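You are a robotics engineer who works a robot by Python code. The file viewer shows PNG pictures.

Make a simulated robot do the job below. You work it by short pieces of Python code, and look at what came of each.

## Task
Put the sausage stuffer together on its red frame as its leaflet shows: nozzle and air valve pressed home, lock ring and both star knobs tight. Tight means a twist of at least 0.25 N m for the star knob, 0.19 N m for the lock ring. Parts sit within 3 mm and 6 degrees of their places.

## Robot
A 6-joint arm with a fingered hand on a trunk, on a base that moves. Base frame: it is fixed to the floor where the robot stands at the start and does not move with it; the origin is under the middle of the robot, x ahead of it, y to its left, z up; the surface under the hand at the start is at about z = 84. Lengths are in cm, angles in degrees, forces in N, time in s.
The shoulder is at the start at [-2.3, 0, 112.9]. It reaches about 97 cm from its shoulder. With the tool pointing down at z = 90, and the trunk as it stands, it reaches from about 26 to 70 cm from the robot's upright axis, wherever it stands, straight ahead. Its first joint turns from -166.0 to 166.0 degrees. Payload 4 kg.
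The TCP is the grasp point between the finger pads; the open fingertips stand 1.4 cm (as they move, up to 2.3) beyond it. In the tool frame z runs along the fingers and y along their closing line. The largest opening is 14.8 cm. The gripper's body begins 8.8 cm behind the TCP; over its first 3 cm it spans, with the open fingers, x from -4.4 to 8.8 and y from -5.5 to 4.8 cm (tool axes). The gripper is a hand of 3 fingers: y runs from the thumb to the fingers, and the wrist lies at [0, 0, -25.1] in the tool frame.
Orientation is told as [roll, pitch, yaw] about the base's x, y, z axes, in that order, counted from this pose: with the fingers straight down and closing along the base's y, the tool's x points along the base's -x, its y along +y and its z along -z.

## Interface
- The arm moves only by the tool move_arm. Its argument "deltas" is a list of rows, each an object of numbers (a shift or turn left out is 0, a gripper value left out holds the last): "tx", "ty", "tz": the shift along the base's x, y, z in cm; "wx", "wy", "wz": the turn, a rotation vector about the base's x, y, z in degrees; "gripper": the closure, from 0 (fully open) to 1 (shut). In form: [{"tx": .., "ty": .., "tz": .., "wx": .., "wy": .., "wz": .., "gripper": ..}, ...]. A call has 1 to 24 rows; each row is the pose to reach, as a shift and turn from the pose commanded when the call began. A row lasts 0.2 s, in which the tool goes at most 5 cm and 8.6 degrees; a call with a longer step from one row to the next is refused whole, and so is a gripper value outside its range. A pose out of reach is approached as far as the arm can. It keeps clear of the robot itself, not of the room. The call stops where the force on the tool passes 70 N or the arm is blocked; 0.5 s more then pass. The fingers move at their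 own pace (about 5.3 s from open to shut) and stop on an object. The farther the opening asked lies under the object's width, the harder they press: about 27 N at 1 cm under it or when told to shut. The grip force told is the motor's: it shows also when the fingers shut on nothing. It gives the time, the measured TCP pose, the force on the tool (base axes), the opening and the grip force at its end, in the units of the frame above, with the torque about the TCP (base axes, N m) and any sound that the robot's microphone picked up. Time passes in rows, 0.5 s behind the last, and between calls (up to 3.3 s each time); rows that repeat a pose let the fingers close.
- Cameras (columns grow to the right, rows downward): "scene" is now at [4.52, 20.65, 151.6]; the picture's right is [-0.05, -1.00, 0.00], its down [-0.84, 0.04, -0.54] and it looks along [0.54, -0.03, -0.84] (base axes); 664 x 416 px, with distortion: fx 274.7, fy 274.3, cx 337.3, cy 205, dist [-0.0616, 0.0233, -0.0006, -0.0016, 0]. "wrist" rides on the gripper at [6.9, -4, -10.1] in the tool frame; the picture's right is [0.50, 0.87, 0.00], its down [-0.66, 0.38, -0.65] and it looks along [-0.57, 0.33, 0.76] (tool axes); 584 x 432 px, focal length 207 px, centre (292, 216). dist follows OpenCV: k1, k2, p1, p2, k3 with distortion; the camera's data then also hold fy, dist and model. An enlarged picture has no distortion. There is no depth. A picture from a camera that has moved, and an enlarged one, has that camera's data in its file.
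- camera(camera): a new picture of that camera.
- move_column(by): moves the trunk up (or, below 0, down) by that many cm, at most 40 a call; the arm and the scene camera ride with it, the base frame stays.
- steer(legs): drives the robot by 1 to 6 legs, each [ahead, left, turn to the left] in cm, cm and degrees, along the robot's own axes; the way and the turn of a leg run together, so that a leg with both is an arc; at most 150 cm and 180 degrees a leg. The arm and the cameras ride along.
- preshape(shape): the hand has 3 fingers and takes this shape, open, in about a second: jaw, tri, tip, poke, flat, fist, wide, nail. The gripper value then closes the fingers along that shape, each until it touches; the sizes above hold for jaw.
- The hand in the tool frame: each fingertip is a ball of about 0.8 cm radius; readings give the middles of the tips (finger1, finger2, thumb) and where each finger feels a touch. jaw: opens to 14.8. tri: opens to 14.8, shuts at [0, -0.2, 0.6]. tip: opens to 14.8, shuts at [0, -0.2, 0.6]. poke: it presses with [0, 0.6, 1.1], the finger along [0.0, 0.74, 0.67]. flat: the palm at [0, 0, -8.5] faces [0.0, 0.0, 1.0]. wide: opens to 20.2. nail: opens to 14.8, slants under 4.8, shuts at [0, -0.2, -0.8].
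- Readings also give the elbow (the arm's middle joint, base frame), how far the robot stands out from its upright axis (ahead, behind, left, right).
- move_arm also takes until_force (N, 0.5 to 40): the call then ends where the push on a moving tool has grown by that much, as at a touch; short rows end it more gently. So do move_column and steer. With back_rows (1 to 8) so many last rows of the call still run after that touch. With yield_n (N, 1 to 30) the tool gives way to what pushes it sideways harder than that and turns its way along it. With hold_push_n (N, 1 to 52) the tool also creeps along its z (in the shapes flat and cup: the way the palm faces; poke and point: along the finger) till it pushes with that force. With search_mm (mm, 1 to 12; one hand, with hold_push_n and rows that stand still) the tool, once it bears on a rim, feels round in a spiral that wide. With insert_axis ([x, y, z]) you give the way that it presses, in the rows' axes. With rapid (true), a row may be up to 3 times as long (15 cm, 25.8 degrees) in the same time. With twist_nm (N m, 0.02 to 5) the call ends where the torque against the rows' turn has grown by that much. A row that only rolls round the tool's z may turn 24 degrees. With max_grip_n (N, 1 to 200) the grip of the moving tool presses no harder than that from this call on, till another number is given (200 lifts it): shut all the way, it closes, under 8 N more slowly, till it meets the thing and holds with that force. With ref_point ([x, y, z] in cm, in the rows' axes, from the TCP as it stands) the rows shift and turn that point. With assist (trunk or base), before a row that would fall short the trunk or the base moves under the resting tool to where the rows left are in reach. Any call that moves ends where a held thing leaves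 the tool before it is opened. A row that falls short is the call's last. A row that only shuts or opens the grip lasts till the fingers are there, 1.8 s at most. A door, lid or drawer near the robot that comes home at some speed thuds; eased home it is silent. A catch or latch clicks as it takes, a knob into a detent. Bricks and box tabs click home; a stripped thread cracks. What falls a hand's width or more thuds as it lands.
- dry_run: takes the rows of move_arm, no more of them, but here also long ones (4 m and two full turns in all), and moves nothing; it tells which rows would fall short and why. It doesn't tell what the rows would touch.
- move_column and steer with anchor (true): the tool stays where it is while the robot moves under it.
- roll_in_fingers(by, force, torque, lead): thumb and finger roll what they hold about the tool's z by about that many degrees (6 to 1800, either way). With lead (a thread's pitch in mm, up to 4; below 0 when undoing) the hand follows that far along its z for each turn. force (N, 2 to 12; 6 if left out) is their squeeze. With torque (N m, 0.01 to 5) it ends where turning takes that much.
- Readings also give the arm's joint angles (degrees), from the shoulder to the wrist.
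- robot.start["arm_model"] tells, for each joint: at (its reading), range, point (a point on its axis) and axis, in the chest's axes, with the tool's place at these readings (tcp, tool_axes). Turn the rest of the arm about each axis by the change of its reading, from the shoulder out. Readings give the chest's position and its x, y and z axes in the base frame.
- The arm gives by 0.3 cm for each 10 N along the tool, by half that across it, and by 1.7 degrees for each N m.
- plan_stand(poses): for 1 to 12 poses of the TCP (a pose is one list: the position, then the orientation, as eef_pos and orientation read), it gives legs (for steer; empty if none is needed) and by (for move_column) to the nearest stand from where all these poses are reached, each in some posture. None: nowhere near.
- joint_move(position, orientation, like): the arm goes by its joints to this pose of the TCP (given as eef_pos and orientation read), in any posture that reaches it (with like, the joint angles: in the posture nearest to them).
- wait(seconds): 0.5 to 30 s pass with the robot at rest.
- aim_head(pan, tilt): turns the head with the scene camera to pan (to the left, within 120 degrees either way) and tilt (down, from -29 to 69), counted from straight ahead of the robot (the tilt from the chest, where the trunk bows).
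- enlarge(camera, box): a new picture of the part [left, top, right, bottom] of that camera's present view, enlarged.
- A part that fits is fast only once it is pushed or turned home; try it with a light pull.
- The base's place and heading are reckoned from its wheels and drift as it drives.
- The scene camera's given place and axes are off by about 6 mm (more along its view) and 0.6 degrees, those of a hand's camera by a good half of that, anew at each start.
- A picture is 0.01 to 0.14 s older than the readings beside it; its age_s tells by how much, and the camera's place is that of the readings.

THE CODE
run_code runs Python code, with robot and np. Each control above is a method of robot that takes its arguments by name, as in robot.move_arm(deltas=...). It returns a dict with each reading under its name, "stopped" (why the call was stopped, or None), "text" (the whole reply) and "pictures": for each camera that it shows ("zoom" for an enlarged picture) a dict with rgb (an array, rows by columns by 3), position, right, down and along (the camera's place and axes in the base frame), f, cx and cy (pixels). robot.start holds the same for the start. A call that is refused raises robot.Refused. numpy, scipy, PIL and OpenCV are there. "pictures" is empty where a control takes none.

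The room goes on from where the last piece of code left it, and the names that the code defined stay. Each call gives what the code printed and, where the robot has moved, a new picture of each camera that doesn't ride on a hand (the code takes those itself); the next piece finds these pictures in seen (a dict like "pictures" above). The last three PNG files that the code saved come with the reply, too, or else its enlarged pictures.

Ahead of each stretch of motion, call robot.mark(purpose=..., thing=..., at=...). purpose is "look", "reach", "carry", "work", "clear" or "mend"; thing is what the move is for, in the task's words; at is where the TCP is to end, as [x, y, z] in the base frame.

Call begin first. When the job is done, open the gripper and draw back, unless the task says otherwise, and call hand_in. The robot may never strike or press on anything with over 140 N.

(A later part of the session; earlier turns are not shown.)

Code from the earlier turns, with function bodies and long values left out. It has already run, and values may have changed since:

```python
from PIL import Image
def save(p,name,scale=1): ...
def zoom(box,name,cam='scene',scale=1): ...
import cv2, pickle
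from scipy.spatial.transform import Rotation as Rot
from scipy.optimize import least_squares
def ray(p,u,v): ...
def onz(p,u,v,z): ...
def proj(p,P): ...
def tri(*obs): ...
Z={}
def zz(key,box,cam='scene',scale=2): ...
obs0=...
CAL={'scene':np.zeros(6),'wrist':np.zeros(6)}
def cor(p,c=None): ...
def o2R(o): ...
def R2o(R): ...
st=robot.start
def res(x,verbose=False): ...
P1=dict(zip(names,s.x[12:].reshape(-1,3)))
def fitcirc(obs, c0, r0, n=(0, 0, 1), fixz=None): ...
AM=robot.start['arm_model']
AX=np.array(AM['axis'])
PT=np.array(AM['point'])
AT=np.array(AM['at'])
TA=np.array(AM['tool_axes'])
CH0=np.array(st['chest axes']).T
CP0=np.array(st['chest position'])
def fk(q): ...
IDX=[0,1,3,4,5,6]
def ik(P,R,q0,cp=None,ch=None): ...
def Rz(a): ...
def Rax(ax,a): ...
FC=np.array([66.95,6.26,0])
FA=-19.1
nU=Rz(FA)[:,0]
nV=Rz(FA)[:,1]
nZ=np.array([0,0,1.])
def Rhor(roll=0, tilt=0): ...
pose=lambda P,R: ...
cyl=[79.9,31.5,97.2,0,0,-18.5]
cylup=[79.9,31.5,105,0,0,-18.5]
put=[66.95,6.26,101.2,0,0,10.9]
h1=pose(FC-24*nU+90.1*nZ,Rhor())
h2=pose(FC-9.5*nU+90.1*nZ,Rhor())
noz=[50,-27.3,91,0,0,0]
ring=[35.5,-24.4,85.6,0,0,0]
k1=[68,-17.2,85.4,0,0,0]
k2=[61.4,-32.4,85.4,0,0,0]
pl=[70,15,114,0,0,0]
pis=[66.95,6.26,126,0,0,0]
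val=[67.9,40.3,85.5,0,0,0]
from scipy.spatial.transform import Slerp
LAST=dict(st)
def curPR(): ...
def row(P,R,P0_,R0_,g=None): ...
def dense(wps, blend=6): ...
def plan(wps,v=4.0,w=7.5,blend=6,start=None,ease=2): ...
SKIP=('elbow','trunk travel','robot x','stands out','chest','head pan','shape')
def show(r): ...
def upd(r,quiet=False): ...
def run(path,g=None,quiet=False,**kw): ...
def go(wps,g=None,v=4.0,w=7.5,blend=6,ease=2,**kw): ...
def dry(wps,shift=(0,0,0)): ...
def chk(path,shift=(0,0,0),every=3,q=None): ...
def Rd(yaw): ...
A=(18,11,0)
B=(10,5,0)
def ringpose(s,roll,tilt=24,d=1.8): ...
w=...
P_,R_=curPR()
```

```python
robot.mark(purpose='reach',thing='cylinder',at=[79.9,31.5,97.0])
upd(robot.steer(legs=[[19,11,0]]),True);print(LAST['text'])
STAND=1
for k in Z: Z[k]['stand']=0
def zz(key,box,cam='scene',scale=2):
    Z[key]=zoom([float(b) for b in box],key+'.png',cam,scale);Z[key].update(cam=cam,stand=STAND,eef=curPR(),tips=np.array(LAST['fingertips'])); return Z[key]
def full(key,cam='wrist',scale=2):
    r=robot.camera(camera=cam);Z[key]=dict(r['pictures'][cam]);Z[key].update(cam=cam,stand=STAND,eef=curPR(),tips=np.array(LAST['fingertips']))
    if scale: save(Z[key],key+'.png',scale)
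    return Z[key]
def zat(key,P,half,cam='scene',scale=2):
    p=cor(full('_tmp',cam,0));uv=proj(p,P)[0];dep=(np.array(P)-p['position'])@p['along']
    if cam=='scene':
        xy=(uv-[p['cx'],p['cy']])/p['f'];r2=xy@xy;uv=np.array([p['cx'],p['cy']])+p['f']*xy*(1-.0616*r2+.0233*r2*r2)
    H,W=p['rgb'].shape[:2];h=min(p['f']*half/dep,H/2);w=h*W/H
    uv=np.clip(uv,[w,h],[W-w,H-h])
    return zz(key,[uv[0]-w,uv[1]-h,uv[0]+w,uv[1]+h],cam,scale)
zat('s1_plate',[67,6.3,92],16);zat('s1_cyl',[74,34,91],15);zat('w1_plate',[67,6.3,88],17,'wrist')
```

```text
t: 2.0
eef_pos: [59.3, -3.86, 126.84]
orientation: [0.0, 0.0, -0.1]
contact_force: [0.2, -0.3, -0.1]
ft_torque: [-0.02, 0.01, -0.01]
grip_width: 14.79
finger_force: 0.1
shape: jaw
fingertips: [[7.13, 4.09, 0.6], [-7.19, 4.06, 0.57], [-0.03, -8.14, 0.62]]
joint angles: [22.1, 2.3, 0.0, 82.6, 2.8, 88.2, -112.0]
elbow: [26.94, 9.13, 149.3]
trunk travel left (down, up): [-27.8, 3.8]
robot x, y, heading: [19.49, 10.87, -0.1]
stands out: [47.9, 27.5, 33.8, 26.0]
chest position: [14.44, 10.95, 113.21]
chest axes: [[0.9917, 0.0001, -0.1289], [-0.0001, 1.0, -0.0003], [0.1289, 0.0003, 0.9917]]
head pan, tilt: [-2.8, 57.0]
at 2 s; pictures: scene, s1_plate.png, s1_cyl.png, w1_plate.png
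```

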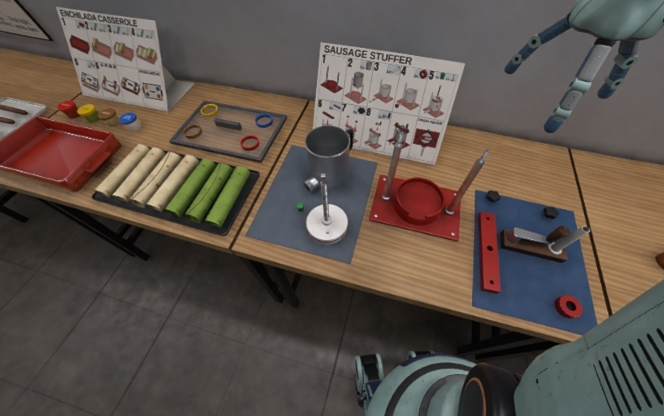

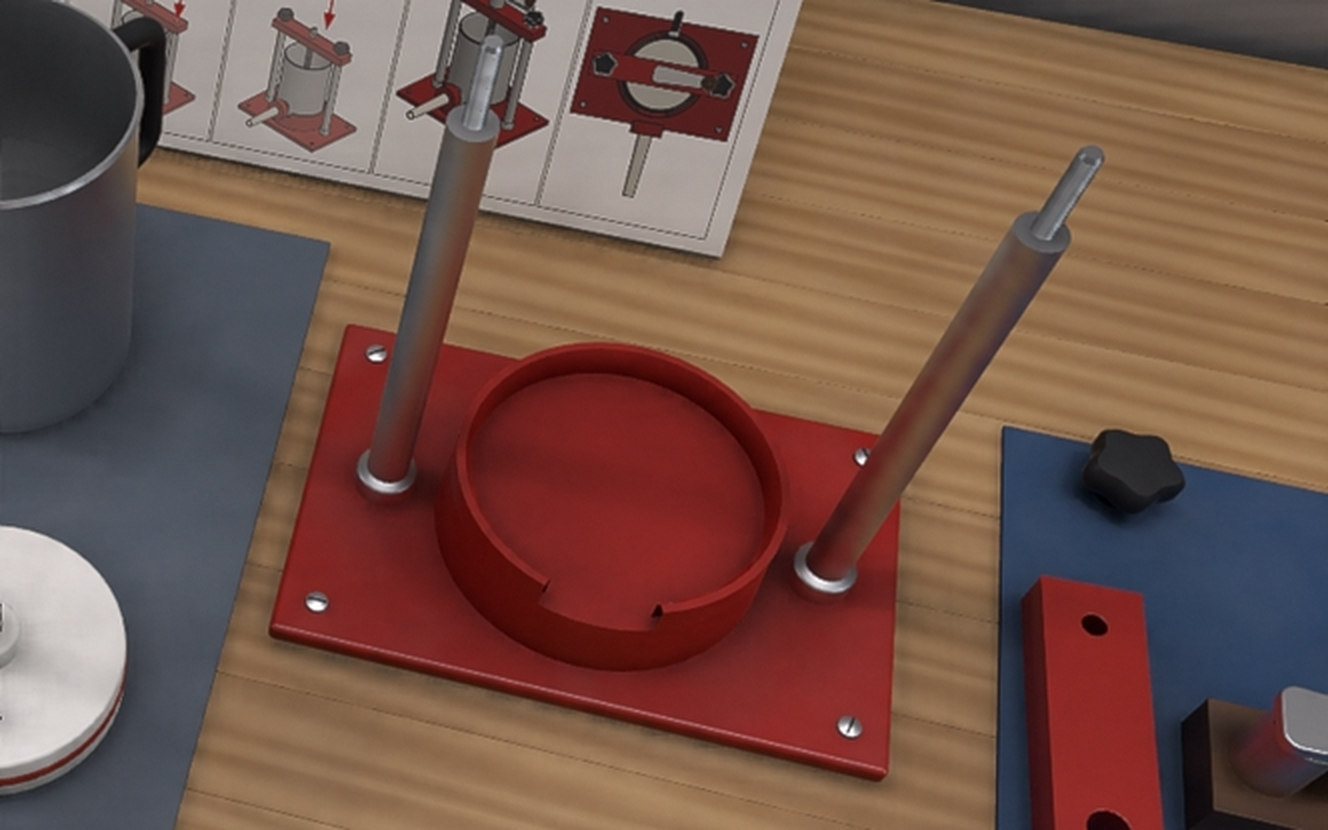

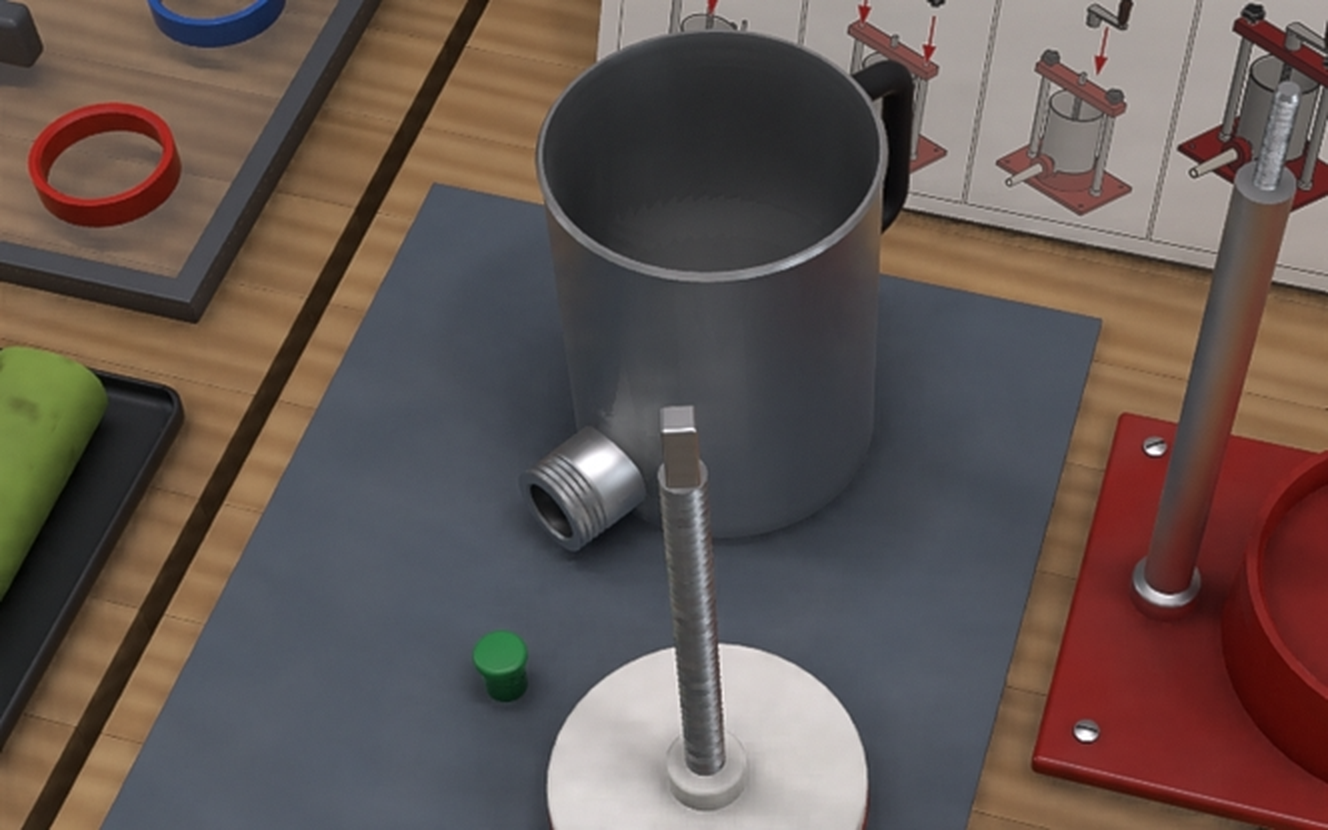

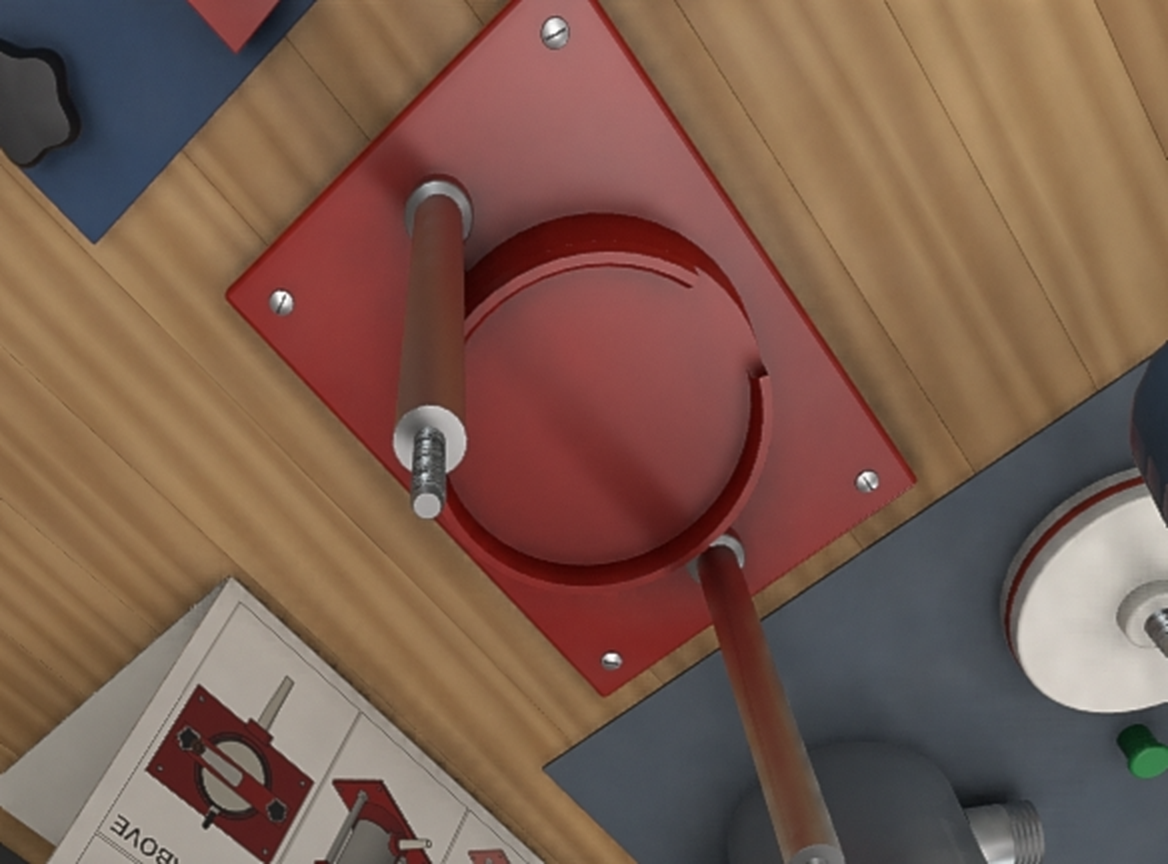

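```python
zat('s1_right',[52,-20,86],22);zat('w1_right',[55,-18,86],22,'wrist');zat('s1_pis',[63,35,86],12)
go([([77,29,120],Rd(-15)),([79.9,31.5,106],Rd(-18.5))],g=0,blend=8)
zat('w2_cyl',[79.9,31.5,96],13,'wrist');full('w2_full');zat('s2_hand',[79.9,31.5,112],22)
```

```text
t: 5.5 | eef_pos: [79.83, 31.57, 105.76] | orientation: [0.0, 0.1, -18.6] | contact_force: [-0.1, -0.1, 0.2] | ft_torque: [0.01, 0.02, 0.01] | grip_width: 14.79 | finger_force: 0.1 | fingertips: [[7.13, 4.09, 0.6], [-7.19, 4.06, 0.57], [-0.03, -8.14, 0.62]] | joint angles: [-19.0, 43.0, 0.0, 51.4, -2.4, 78.7, -52.1] | joints allow a turn about the tool's z of: [220.0, -120.0]
at 5 s; pictures: scene, w2_cyl.png, w2_full.png, s2_hand.png
```

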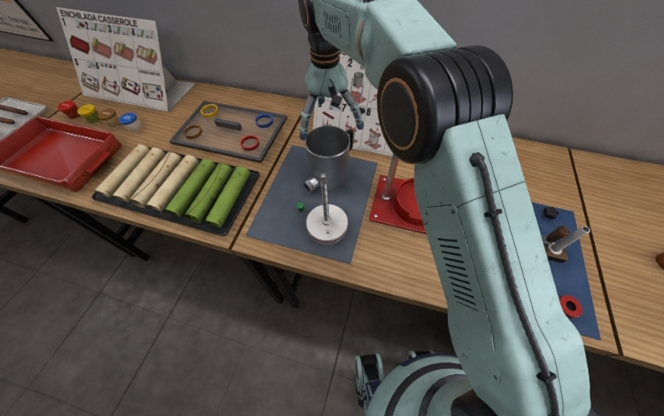

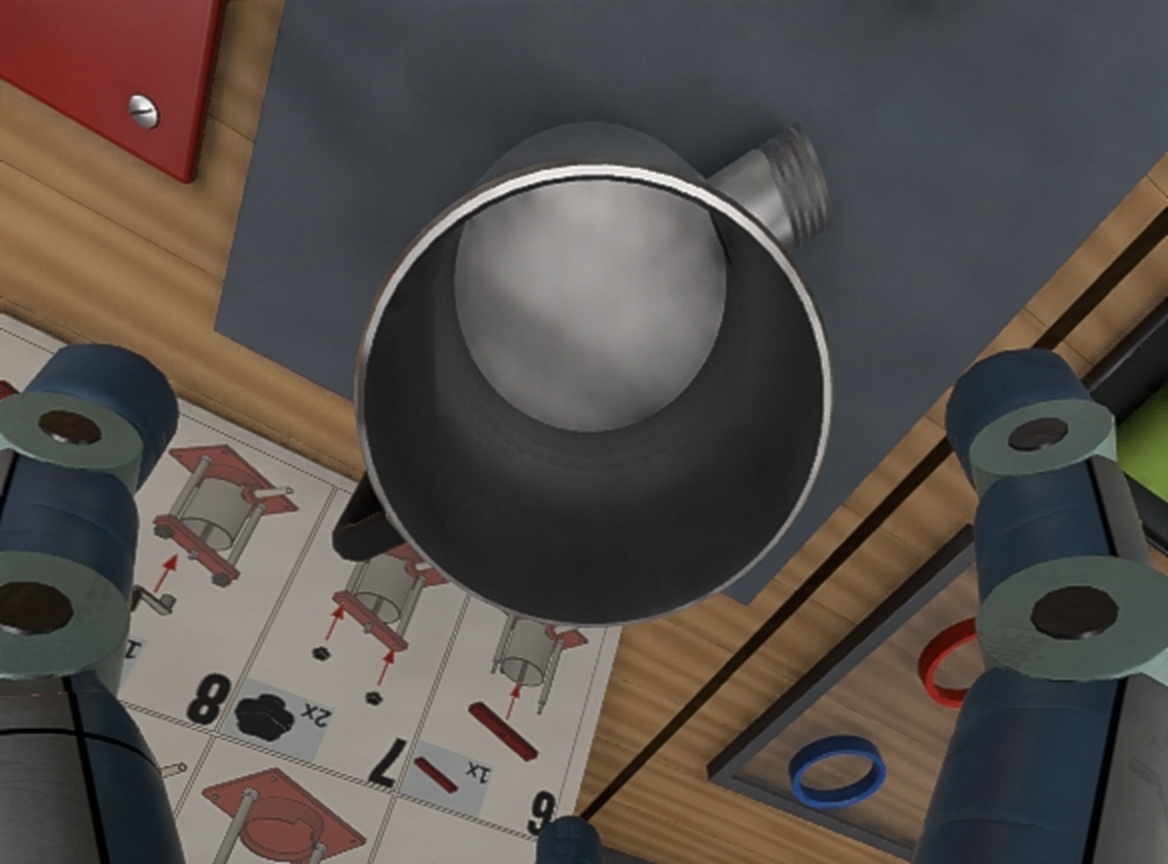

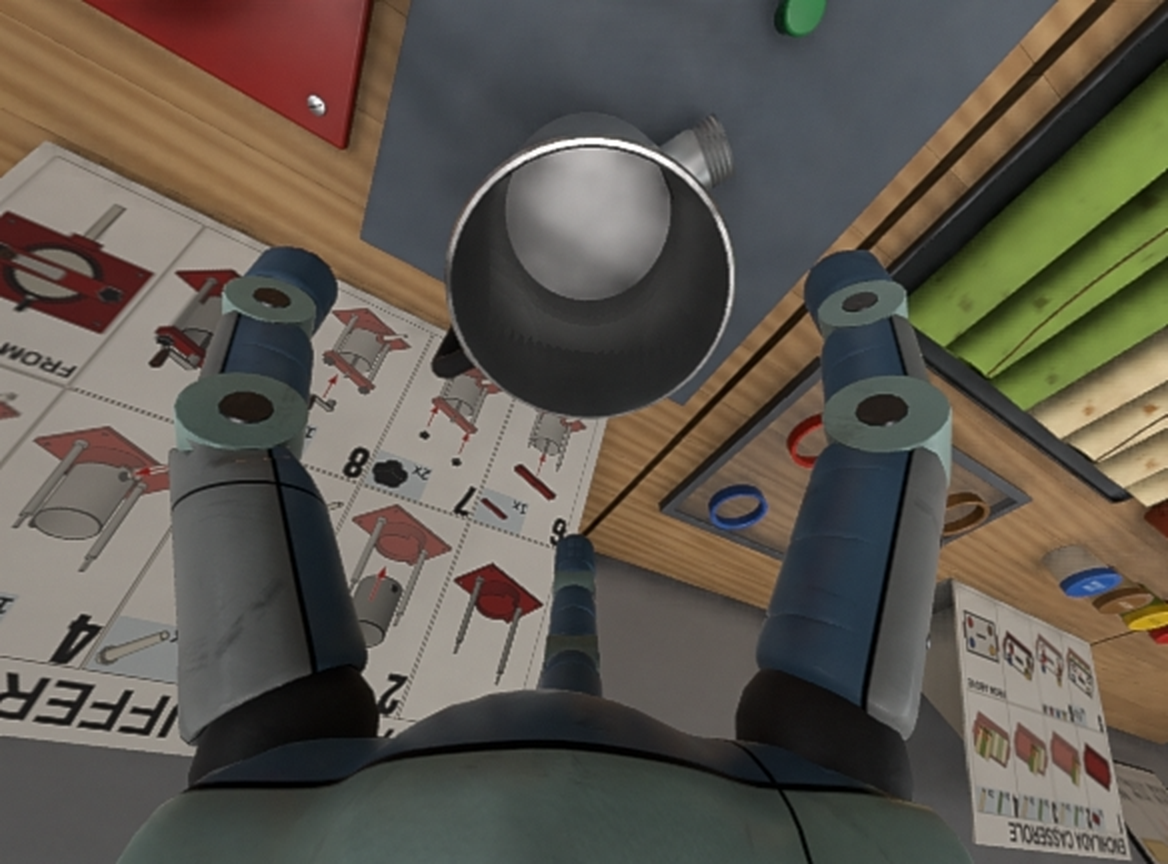

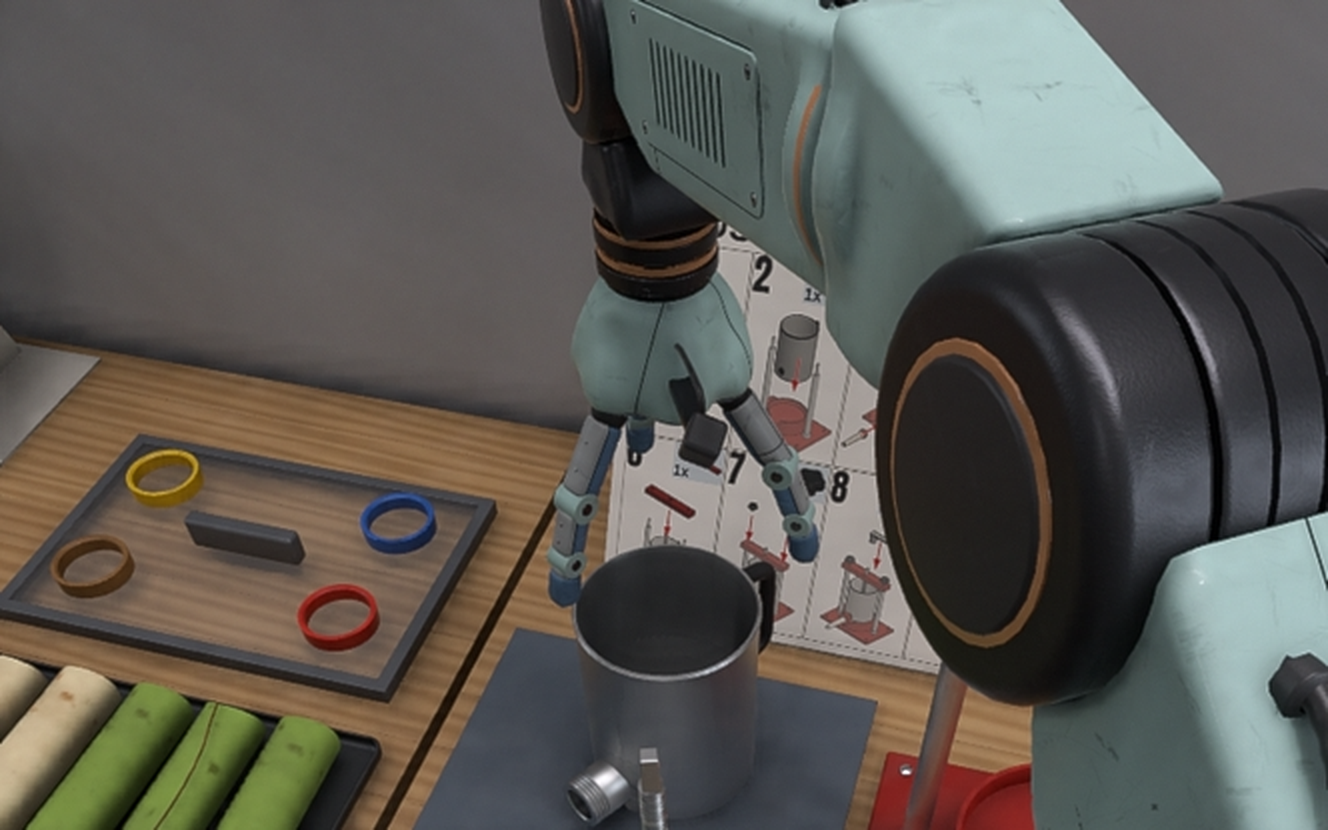

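View /workdir/runs/start0/s1_right.png

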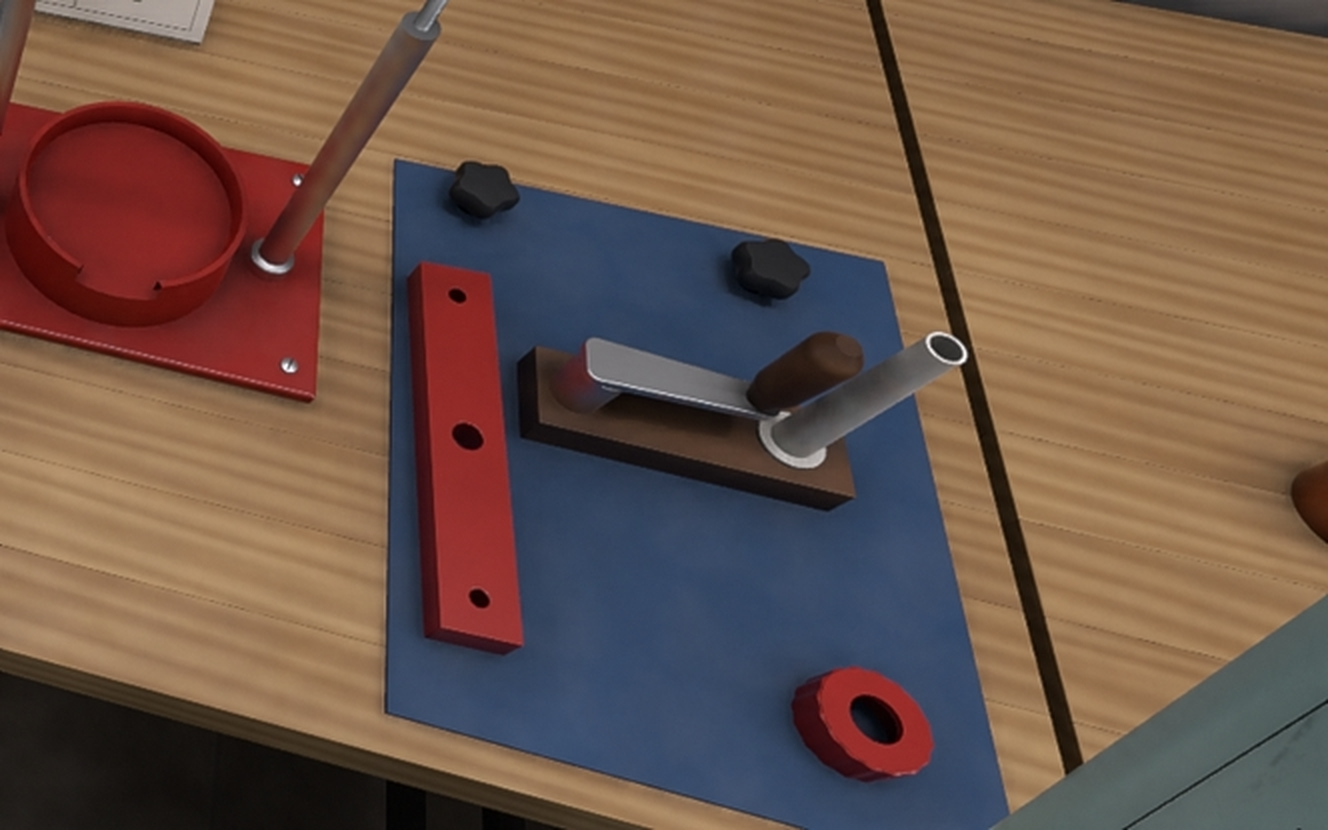

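View /workdir/runs/start0/w1_right.png

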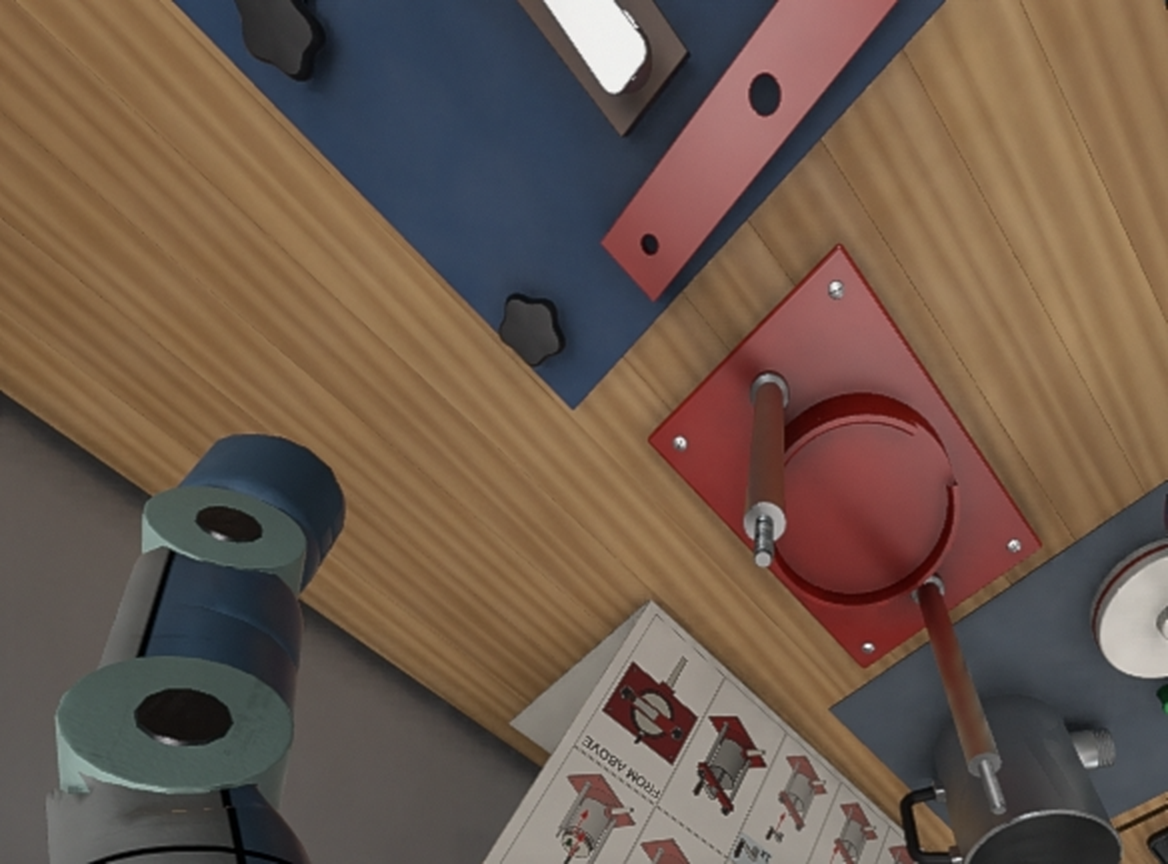

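View /workdir/runs/start0/s1_pis.png

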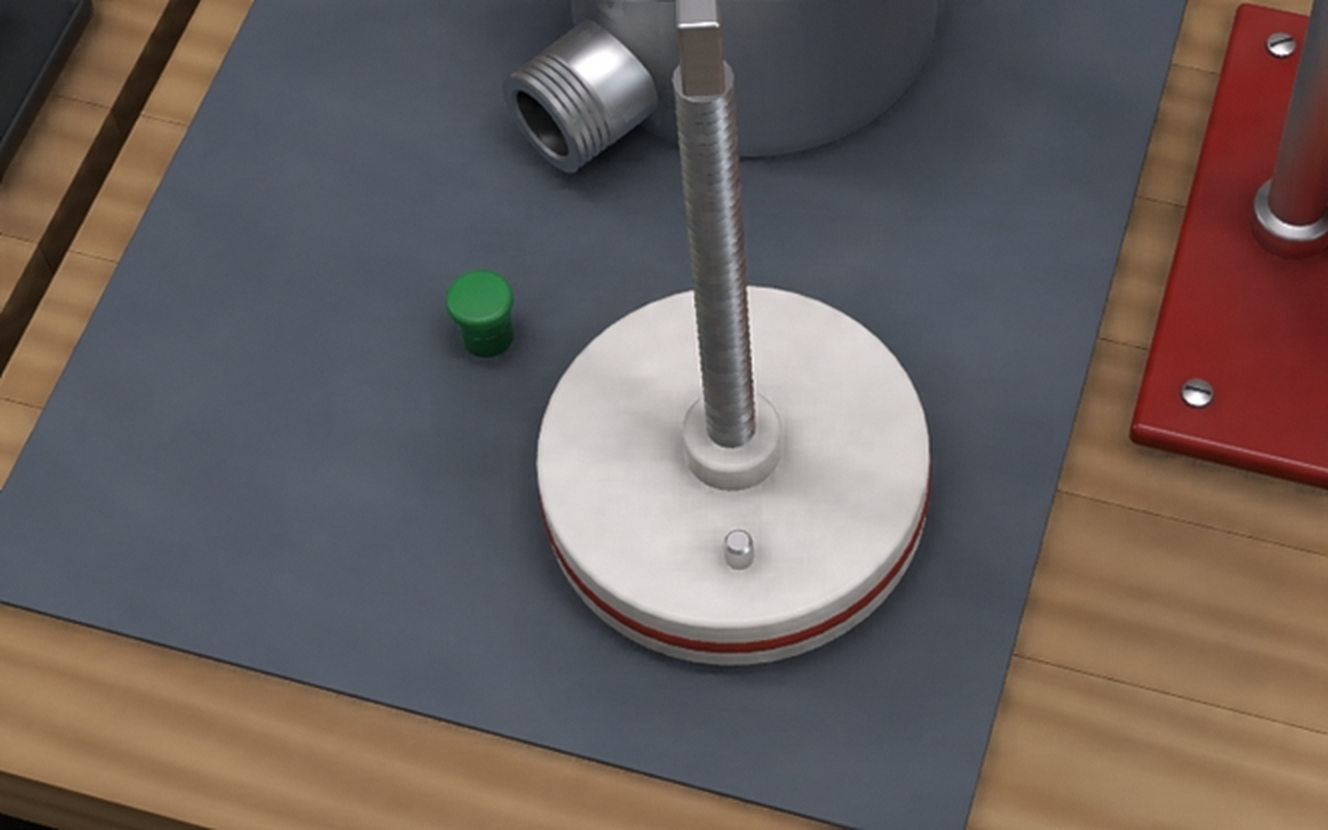

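```python
OBS={k:list(v) for k,v in obs0.items()}
def add(key,**pts):
    for n,(u,v) in pts.items():
        OBS[n]=[o for o in OBS.get(n,[]) if o[0]!=key]+[(key,u,v)]
add('w_plate',screwBL=(642,783))
add('s_left',matL_BL=(316,197))
add('s_rod',rodtop=(637,449))
add('s_out',mouth=(584,370))
add('s1_plate',screwFR=(849.5,726),screwFL=(316.5,601),screwBL=(376,353),studL=(492,43),studR=(1092,154),shoulderL=(473,123),shoulderR=(1042,232),matL_BR=(330,243),matR_BL=(1003,426),barF=(1094.5,625),knob1=(1138,463))
add('s1_cyl',screwBL=(1154,446),screwFL=(1086,731),matL_BL=(434,184),matL_BR=(1102,319),rodtop=(678,419),studL=(1288,90),valve=(500.5,652))
add('w1_plate',screwFR=(555,32),screwBR=(281,302),screwBL=(611,661),screwFL=(867.5,482),studR=(427,506),shoulderR=(430,440),matL_BR=(543,769),matR_BL=(94,243),valve=(1149,761))
add('s1_right',barF=(457.5,296),barM=(467.5,436.5),barN=(479,598),matR_FL=(386,712),matR_BL=(395,159),matR_BR=(884,263),noztip=(946,349),ring=(876,719.5),knob2=(774,263),crankh=(846,346),blkFR=(856,498),blkFL=(540,423))
add('w1_right',barM=(765,94),barF=(650,244),knob1=(529,331),blkFL=(686,55))
add('s1_pis',stem=(738,540),mouth=(542,124),screwFL=(1197,392),screwBL=(1281,44))
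add('w2_cyl',screwBL=(144,111),matL_BR=(215,329),matL_BL=(748,605))
for k in ('notchL','notchR'): OBS.pop(k)
CIRC={'cylrim':dict(x=[79.9,31.5,98.6,6.2],obs=[('s1_cyl',[(537,160),(712,281),(888,155),(715,29)]),('s_rod',[(900,293),(432,10)]),('w2_cyl',[(355,395),(595,162),(832,392),(595,626)]),('w_cyl',[(660,667),(773,728),(640,807)])])}
SAMEZ=[['matL_FR','matL_BR','matL_BL','matR_FL','matR_BL','matR_BR'],['screwFR','screwFL','screwBR','screwBL'],['barN','barM','barF'],['knob1','knob2'],['studL','studR'],['shoulderL','shoulderR']]
VERT=[('studL','shoulderL'),('studR','shoulderR'),('noztip','nozfl')]
SOFF={};POFF={};PTS=dict(P1)
def pid(p): return (p['cam'],p['stand'])+tuple(np.round(p['position'],2))
def rv(v): return cv2.Rodrigues(np.radians(np.array(v,float)))[0]
def cor(p,c=None,so=None,po=None):
    c=CAL[p['cam']] if c is None else c
    so=SOFF.get(p['stand'],np.zeros(3)) if so is None else so
    po=POFF.get(pid(p),np.zeros(6)) if po is None else po
    if '_R' not in p:
        U,_,Vt=np.linalg.svd(np.stack([p['right'],p['down'],p['along']],1));p['_R']=U@Vt
    R=p['_R'];c=c+po;S=rv([0,0,so[2]]);c0=np.array([67,6,0.])
    q=dict(p); q['position']=S@(np.array(p['position'])+R@c[3:]-c0)+c0+[so[0],so[1],0]
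    q['right'],q['down'],q['along']=(S@R@rv(c[:3])).T
    return q
EXTRA=[]
def BA(verbose=True,thr=1.5):
    from scipy.sparse import lil_matrix
    nm=[k for k in OBS if len(OBS[k])>1];cn=list(CIRC)
    keys=sorted({o[0] for k in nm for o in OBS[k]}|{o[0] for c in cn for o in CIRC[c]['obs']})
    stands=sorted({Z[k]['stand'] for k in keys}-{STAND});pids=sorted({pid(Z[k]) for k in keys});kp={k:pid(Z[k]) for k in keys}
    for k in nm:
        if k not in PTS: PTS[k]=tri(*[(cor(Z[a]),u/2,v/2) for a,u,v in OBS[k]])[0]
    x0=np.concatenate([CAL['scene'],CAL['wrist']]+[SOFF.get(s,np.zeros(3)) for s in stands]+[POFF.get(p,np.zeros(6)) for p in pids]+[PTS[k] for k in nm]+[CIRC[c]['x'] for c in cn])
    byk={a:[(k,o[1]/2,o[2]/2) for k in nm for o in OBS[k] if o[0]==a] for a in keys}
    def un(x):
        i=12;so={STAND:np.zeros(3)};po={};P={};C={}
        for s in stands: so[s]=x[i:i+3];i+=3
        for p in pids: po[p]=x[i:i+6];i+=6
        for k in nm: P[k]=x[i:i+3];i+=3
        for k in cn: C[k]=x[i:i+4];i+=4
        return {'scene':x[:6],'wrist':x[6:12]},so,po,P,C
    def f(x,rep=False):
        cs,so,po,P,CC=un(x);r=[]
        C={k:cor(Z[k],cs[Z[k]['cam']],so[Z[k]['stand']],po[kp[k]]) for k in keys}
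        for a,l in byk.items():
            if not l: continue
            X=np.array([P[k] for k,_,_ in l]);dep=(X-C[a]['position'])@C[a]['along']
            e=(proj(C[a],X)-np.array([(u,v) for _,u,v in l]))/np.hypot(0.6,0.02*C[a]['f']/dep)[:,None];r.append(e.ravel())
            if rep:
                for (k,_,_),ee in zip(l,e):
                    if np.abs(ee).max()>thr: print('   big',a,k,ee)
        for c in cn:
            for a,pts in CIRC[c]['obs']:
                e=np.array([np.hypot(*(onz(C[a],u/2,v/2,CC[c][2])-CC[c][:3])[:2])-CC[c][3] for u,v in pts])/0.06;r.append(e)
                if rep and np.abs(e).max()>thr: print('   big',a,c,e)
        r+=[x[:3]/0.45,x[3:6]/[.45,.45,.8],x[6:9]/0.3,x[9:12]/[.25,.25,.4]]
        r+=[so[s]/[1,1,1] for s in stands]+[po[p]/[.06,.06,.06,.05,.05,.05] for p in pids]
        for g in SAMEZ:
            z=np.array([P[k][2] for k in g]); r.append((z-z.mean())/0.02)
        r+=[(P[a]-P[b])[:2]/0.02 for a,b in VERT]
        r+=[((P['studL']+P['studR'])-(P['screwFL']+P['screwBR']))[:2]/0.03,((P['screwFR']+P['screwBL'])-(P['screwFL']+P['screwBR']))[:2]/0.02]
        for g in EXTRA: r.append(np.atleast_1d(g(cs,so,P,CC)))
        return np.concatenate(r)
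    s=least_squares(f,x0,loss='soft_l1',max_nfev=25)
    cs,so,po,P,CC=un(s.x);CAL.update(cs);SOFF.update(so);POFF.update(po);PTS.update(P)
    for c in cn: CIRC[c]['x']=CC[c]
    sd=np.sqrt(np.diag(np.linalg.pinv(s.jac.T@s.jac)))
    f(s.x,True);print('cost',s.cost,'\nscene',cs['scene'],sd[:6],'\nwrist',cs['wrist'],sd[6:12],'\nstands',so)
    if verbose:
        sP=un(sd)[3]
        for k in nm: print(k,P[k],sP[k])
    for c in cn: print(c,CC[c])
    global FC,FA,nU,nV
    FC=(P['studL']+P['studR'])/2*[1,1,0];d=P['screwFL']+P['screwBL']-P['screwFR']-P['screwBR'];FA=np.degrees(np.arctan2(d[1],d[0]))-90;nU=Rz(FA)[:,0];nV=Rz(FA)[:,1]
    print('FC',FC,'FA',FA)
import time; t0=time.time(); BA(); print(time.time()-t0)
```

```text
big s_right knob1 [ 2.035 -1.707]
   big w1_right blkFL [ 0.451 -1.673]
cost 28.84948214568721 
scene [-0.158 -0.485  0.202  0.17  -0.172  0.099] [0.093 0.11  0.144 0.393 0.286 0.4  ] 
wrist [ 0.256  0.155 -0.367  0.422 -0.044 -0.033] [0.082 0.115 0.141 0.338 0.222 0.336] 
stands {1: array([0., 0., 0.]), 0: array([0.059, 0.373, 0.098])}
screwFR [56.472 -1.091 84.9  ] [0.281 0.318 0.319]
screwFL [63.338 19.433 84.901] [0.277 0.327 0.319]
screwBR [69.378 -5.414 84.899] [0.262 0.298 0.319]
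studL [ 69.301  15.725 109.78 ] [0.268 0.315 0.309]
studR [ 63.422  -1.701 109.792] [0.27  0.307 0.309]
shoulderL [ 69.304  15.723 106.212] [0.268 0.315 0.31 ]
shoulderR [ 63.415  -1.709 106.208] [0.27  0.307 0.31 ]
matL_FR [49.774 27.516 83.947] [0.306 0.361 0.322]
matL_BR [83.776 16.163 83.949] [0.253 0.303 0.322]
stem [57.599 33.112 87.691] [0.302 0.354 0.329]
valve [66.991 40.643 86.162] [0.296 0.356 0.332]
matR_FL [37.38  -1.029 83.945] [0.316 0.35  0.322]
matR_BL [ 71.35  -12.556  83.944] [0.266 0.295 0.322]
matR_BR [ 62.052 -39.937  83.947] [0.3   0.307 0.322]
barN [42.254 -6.534 86.027] [0.308 0.338 0.321]
barM [51.061 -9.093 86.028] [0.292 0.323 0.321]
barF [ 59.923 -11.65   86.028] [0.28  0.309 0.321]
ring [ 35.466 -23.545  86.122] [0.326 0.346 0.332]
noztip [ 49.857 -26.366  97.159] [0.303 0.32  0.321]
nozfl [ 49.857 -26.366  86.541] [0.304 0.32  0.337]
crankh [ 50.989 -23.294  95.562] [0.301 0.321 0.325]
knob1 [ 67.659 -16.248  85.951] [0.278 0.301 0.338]
knob2 [ 61.165 -31.227  85.953] [0.298 0.311 0.338]
blkFR [ 46.523 -28.305  86.267] [0.313 0.33  0.338]
blkFL [ 51.72  -13.263  86.053] [0.299 0.322 0.34 ]
screwBL [76.243 15.112 84.898] [0.259 0.308 0.319]
matL_BL [93.235 44.557 83.946] [0.284 0.341 0.322]
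rodtop [ 61.031  33.176 106.536] [0.326 0.346 0.339]
mouth [73.021 38.818 86.576] [0.349 0.347 0.387]
cylrim [79.148 32.08  98.9    6.104]
FC [66.361  7.012  0.   ] FA -18.494924151871842
2.3931286334991455
at 5 s; pictures: none, as the robot has not moved
```

```python
def circ3(c,r,n=(0,0,1),N=90):
    n=np.array(n,float);n/=np.linalg.norm(n);a=np.cross(n,[1,0,0] if abs(n[0])<.8 else [0,1,0]);a/=np.linalg.norm(a);b=np.cross(n,a);t=np.linspace(0,2*np.pi,N)[:,None]
    return np.array(c)+r*(np.cos(t)*a+np.sin(t)*b)
def sph(p,c,r=0.8):
    d=np.array(c)-p['position'];L=np.linalg.norm(d);return circ3(p['position']+d*(1-r*r/L/L),r*np.sqrt(1-r*r/L/L),d)
def tipsW(p): return p['eef'][0]+p['tips']@p['eef'][1].T
def over(key,curves,name=None,scale=2,tips=False):
    p=cor(Z[key]);im=cv2.resize(p['rgb'],None,fx=scale,fy=scale,interpolation=cv2.INTER_CUBIC).copy()
    curves=list(curves)+([sph(p,c) for c in tipsW(p)] if tips else [])
    cols=[(0,255,0),(255,255,0),(0,255,255),(255,0,255),(255,128,0)]
    for i,c in enumerate(curves):
        c=np.atleast_2d(c);c=c[(c-p['position'])@p['along']>0.5]
        if len(c)==0: continue
        uv=proj(p,c)*scale-0.5
        for q in uv:
            if np.abs(q).max()<5000: cv2.circle(im,tuple(np.round(q*16).astype(int).tolist()),16 if len(uv)>1 else 48,cols[i%5],-1,cv2.LINE_AA,4)
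    Image.fromarray(im).save(name or key+'_o.png')
cx=CIRC['cylrim']['x']
over('w2_cyl',[circ3(cx[:3],cx[3])],tips=True)
zat('s2_tips',[79.9,31.5,103],9);over('s2_tips',[circ3(cx[:3],cx[3])],tips=True)
```

```text
at 5 s; pictures: w2_cyl_o.png, s2_tips.png, s2_tips_o.png
```

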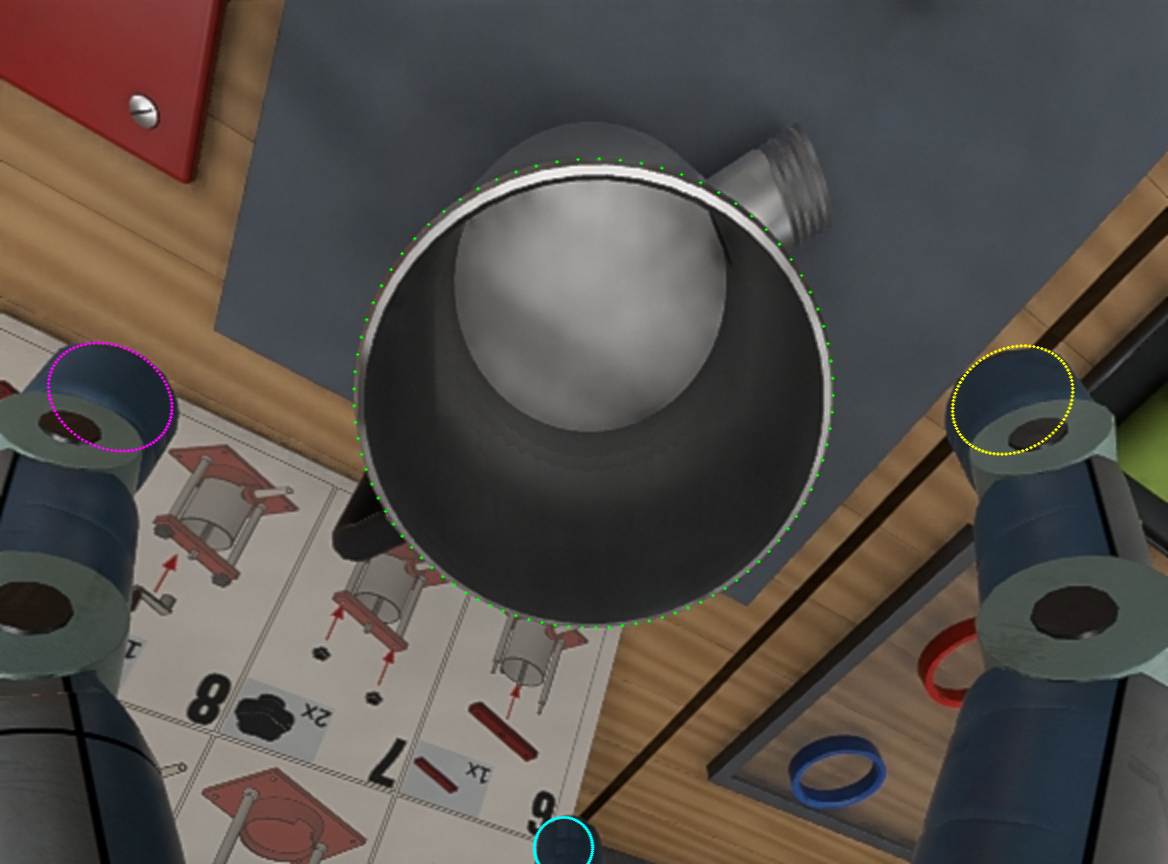

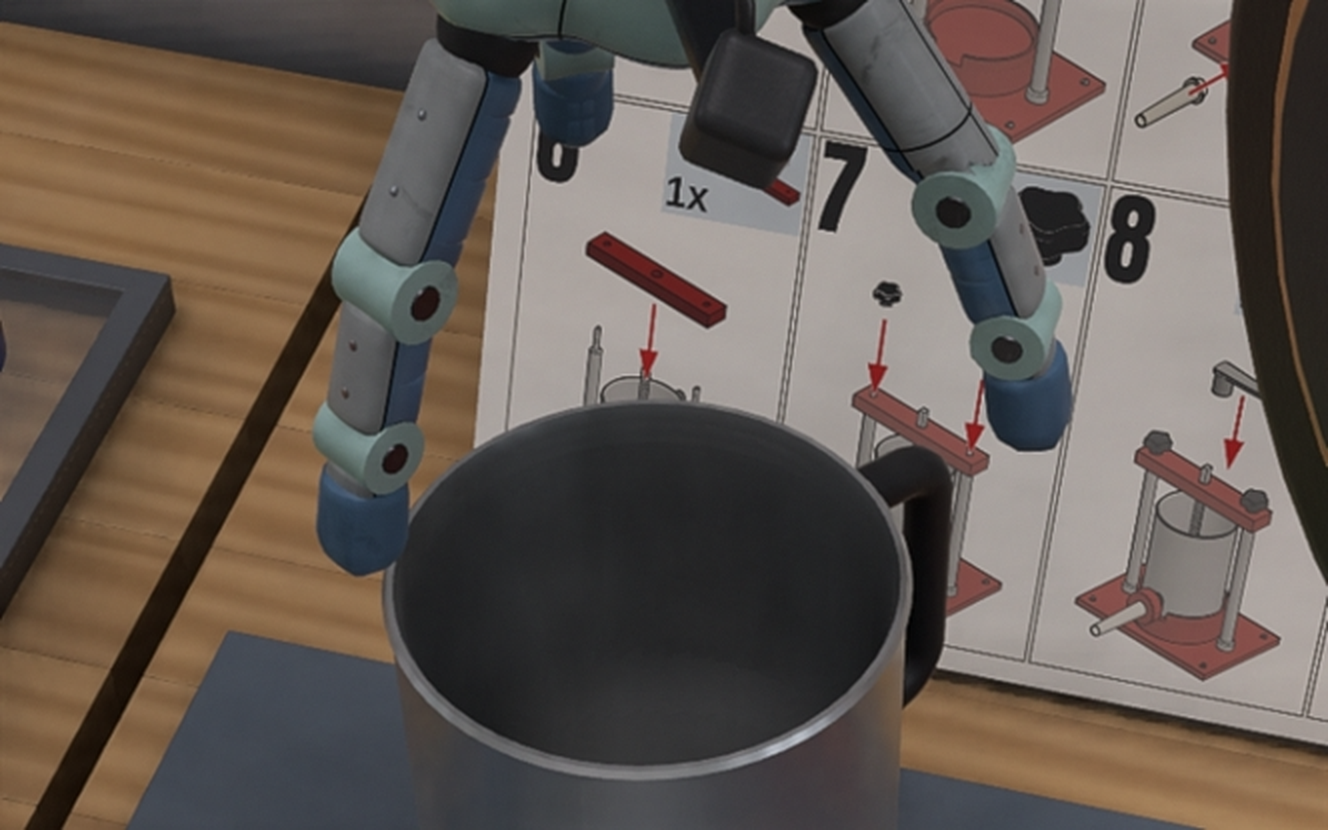

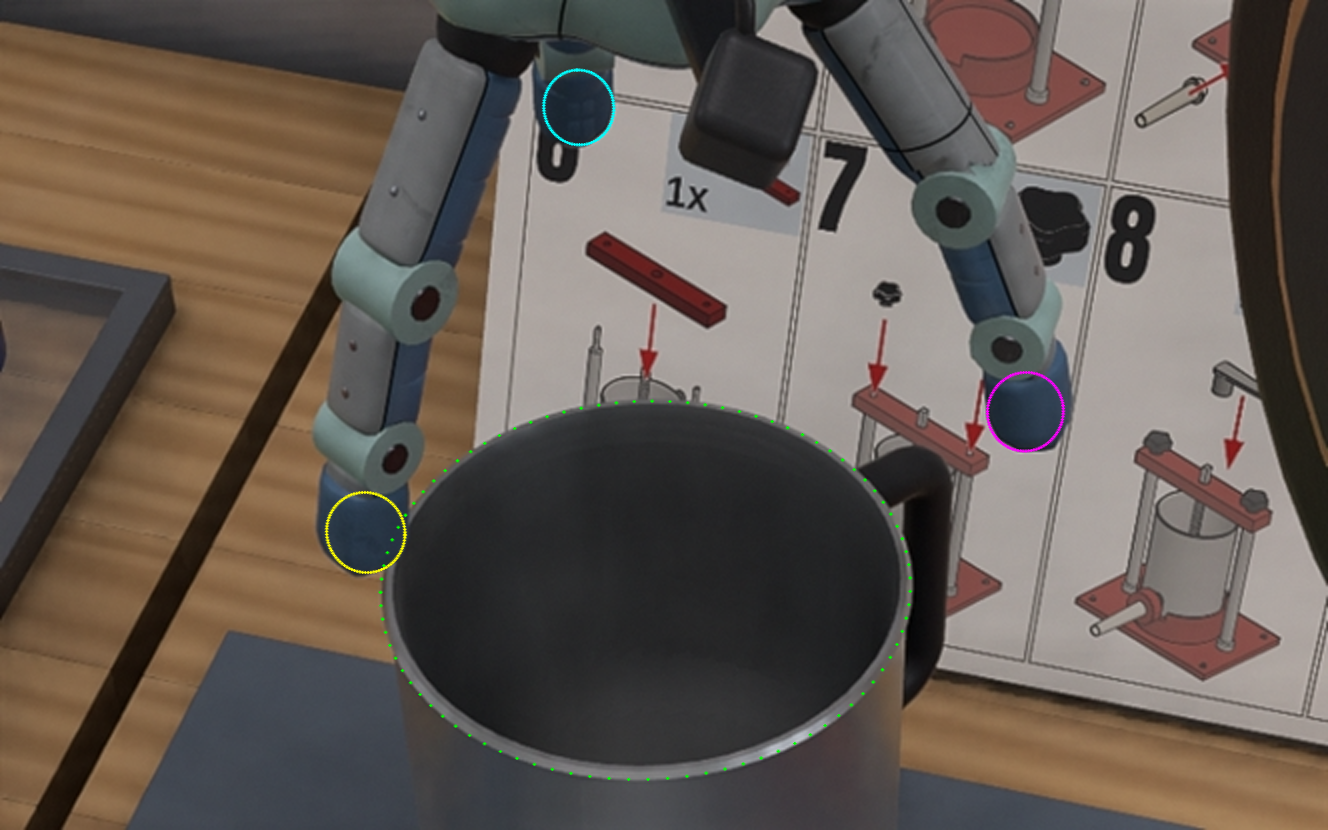

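```python
TIPOBS=[('w2_cyl',[(1012,402),(567,847),(110,398)],2.0),('s2_tips',[(364,533),(576,107),(1027,411)],1.5)]
def tipres(cs,so,P,CC):
    return np.concatenate([((proj(cor(Z[k],cs[Z[k]['cam']],np.zeros(3),np.zeros(6)),tipsW(Z[k]))-np.array(uv)/2)/s).ravel() for k,uv,s in TIPOBS])
EXTRA.append(tipres);BA(False)
cx=CIRC['cylrim']['x'];d=PTS['mouth']-cx[:3];oa=np.degrees(np.arctan2(d[1],d[0]));print(oa,np.hypot(*d[:2]))
yaw=oa-150
go([([cx[0],cx[1],101.5],Rd(yaw)),([cx[0],cx[1],cx[2]-1.3],Rd(yaw))],v=2,blend=2)
def grip(g,n=2,**kw): return upd(robot.move_arm(deltas=[{'gripper':float(g)}]*n,**kw))
grip(0.32,2,max_grip_n=25)
full('w3')
```

```text
big s_right knob1 [ 2.037 -1.699]
   big w1_right blkFL [ 0.461 -1.616]
cost 29.810361960606745 
scene [-0.168 -0.457  0.233  0.141 -0.205  0.179] [0.089 0.093 0.105 0.138 0.115 0.116] 
wrist [ 0.261  0.131 -0.344  0.428 -0.022  0.015] [0.078 0.09  0.11  0.05  0.047 0.062] 
stands {1: array([0., 0., 0.]), 0: array([0.061, 0.398, 0.101])}
cylrim [79.187 32.078 98.882  6.1  ]
FC [66.394  7.029  0.   ] FA -18.524882450235793
132.25612637702275 9.099865679039322
t: 7.1 | eef_pos: [79.0, 32.18, 97.9] | orientation: [-0.1, 0.0, -17.4] | contact_force: [0.3, -0.5, -0.1] | ft_torque: [-0.02, 0.0, 0.01] | grip_width: 14.79 | finger_force: 0.0 | fingertips: [[7.13, 4.09, 0.6], [-7.19, 4.06, 0.57], [-0.03, -8.14, 0.62]] | joint angles: [-19.4, 45.3, 0.0, 60.5, -2.7, 67.4, -52.2] | joints allow a turn about the tool's z of: [220.0, -120.0]
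t: 8.5 | eef_pos: [79.16, 32.17, 97.88] | orientation: [0.2, 0.0, -17.5] | contact_force: [-1.3, -0.1, 0.9] | mean force: [-0.39, -0.28, 0.25] | ft_torque: [0.08, -0.07, 0.01] | grip_width: 11.72 | finger_force: 25.3 | fingertips: [[5.59, 3.34, 0.7], [-5.39, 3.27, 0.68], [-0.02, -6.68, 0.69]] | touch: [[5.22, 2.92, 0.7], [-5.03, 2.87, 0.74], [0.0, -6.21, 0.63]] | joint angles: [-19.4, 45.1, 0.0, 60.7, -2.5, 67.2, -52.3] | joints allow a turn about the tool's z of: [220.0, -120.0]
at 9 s; pictures: scene, w3.png
```

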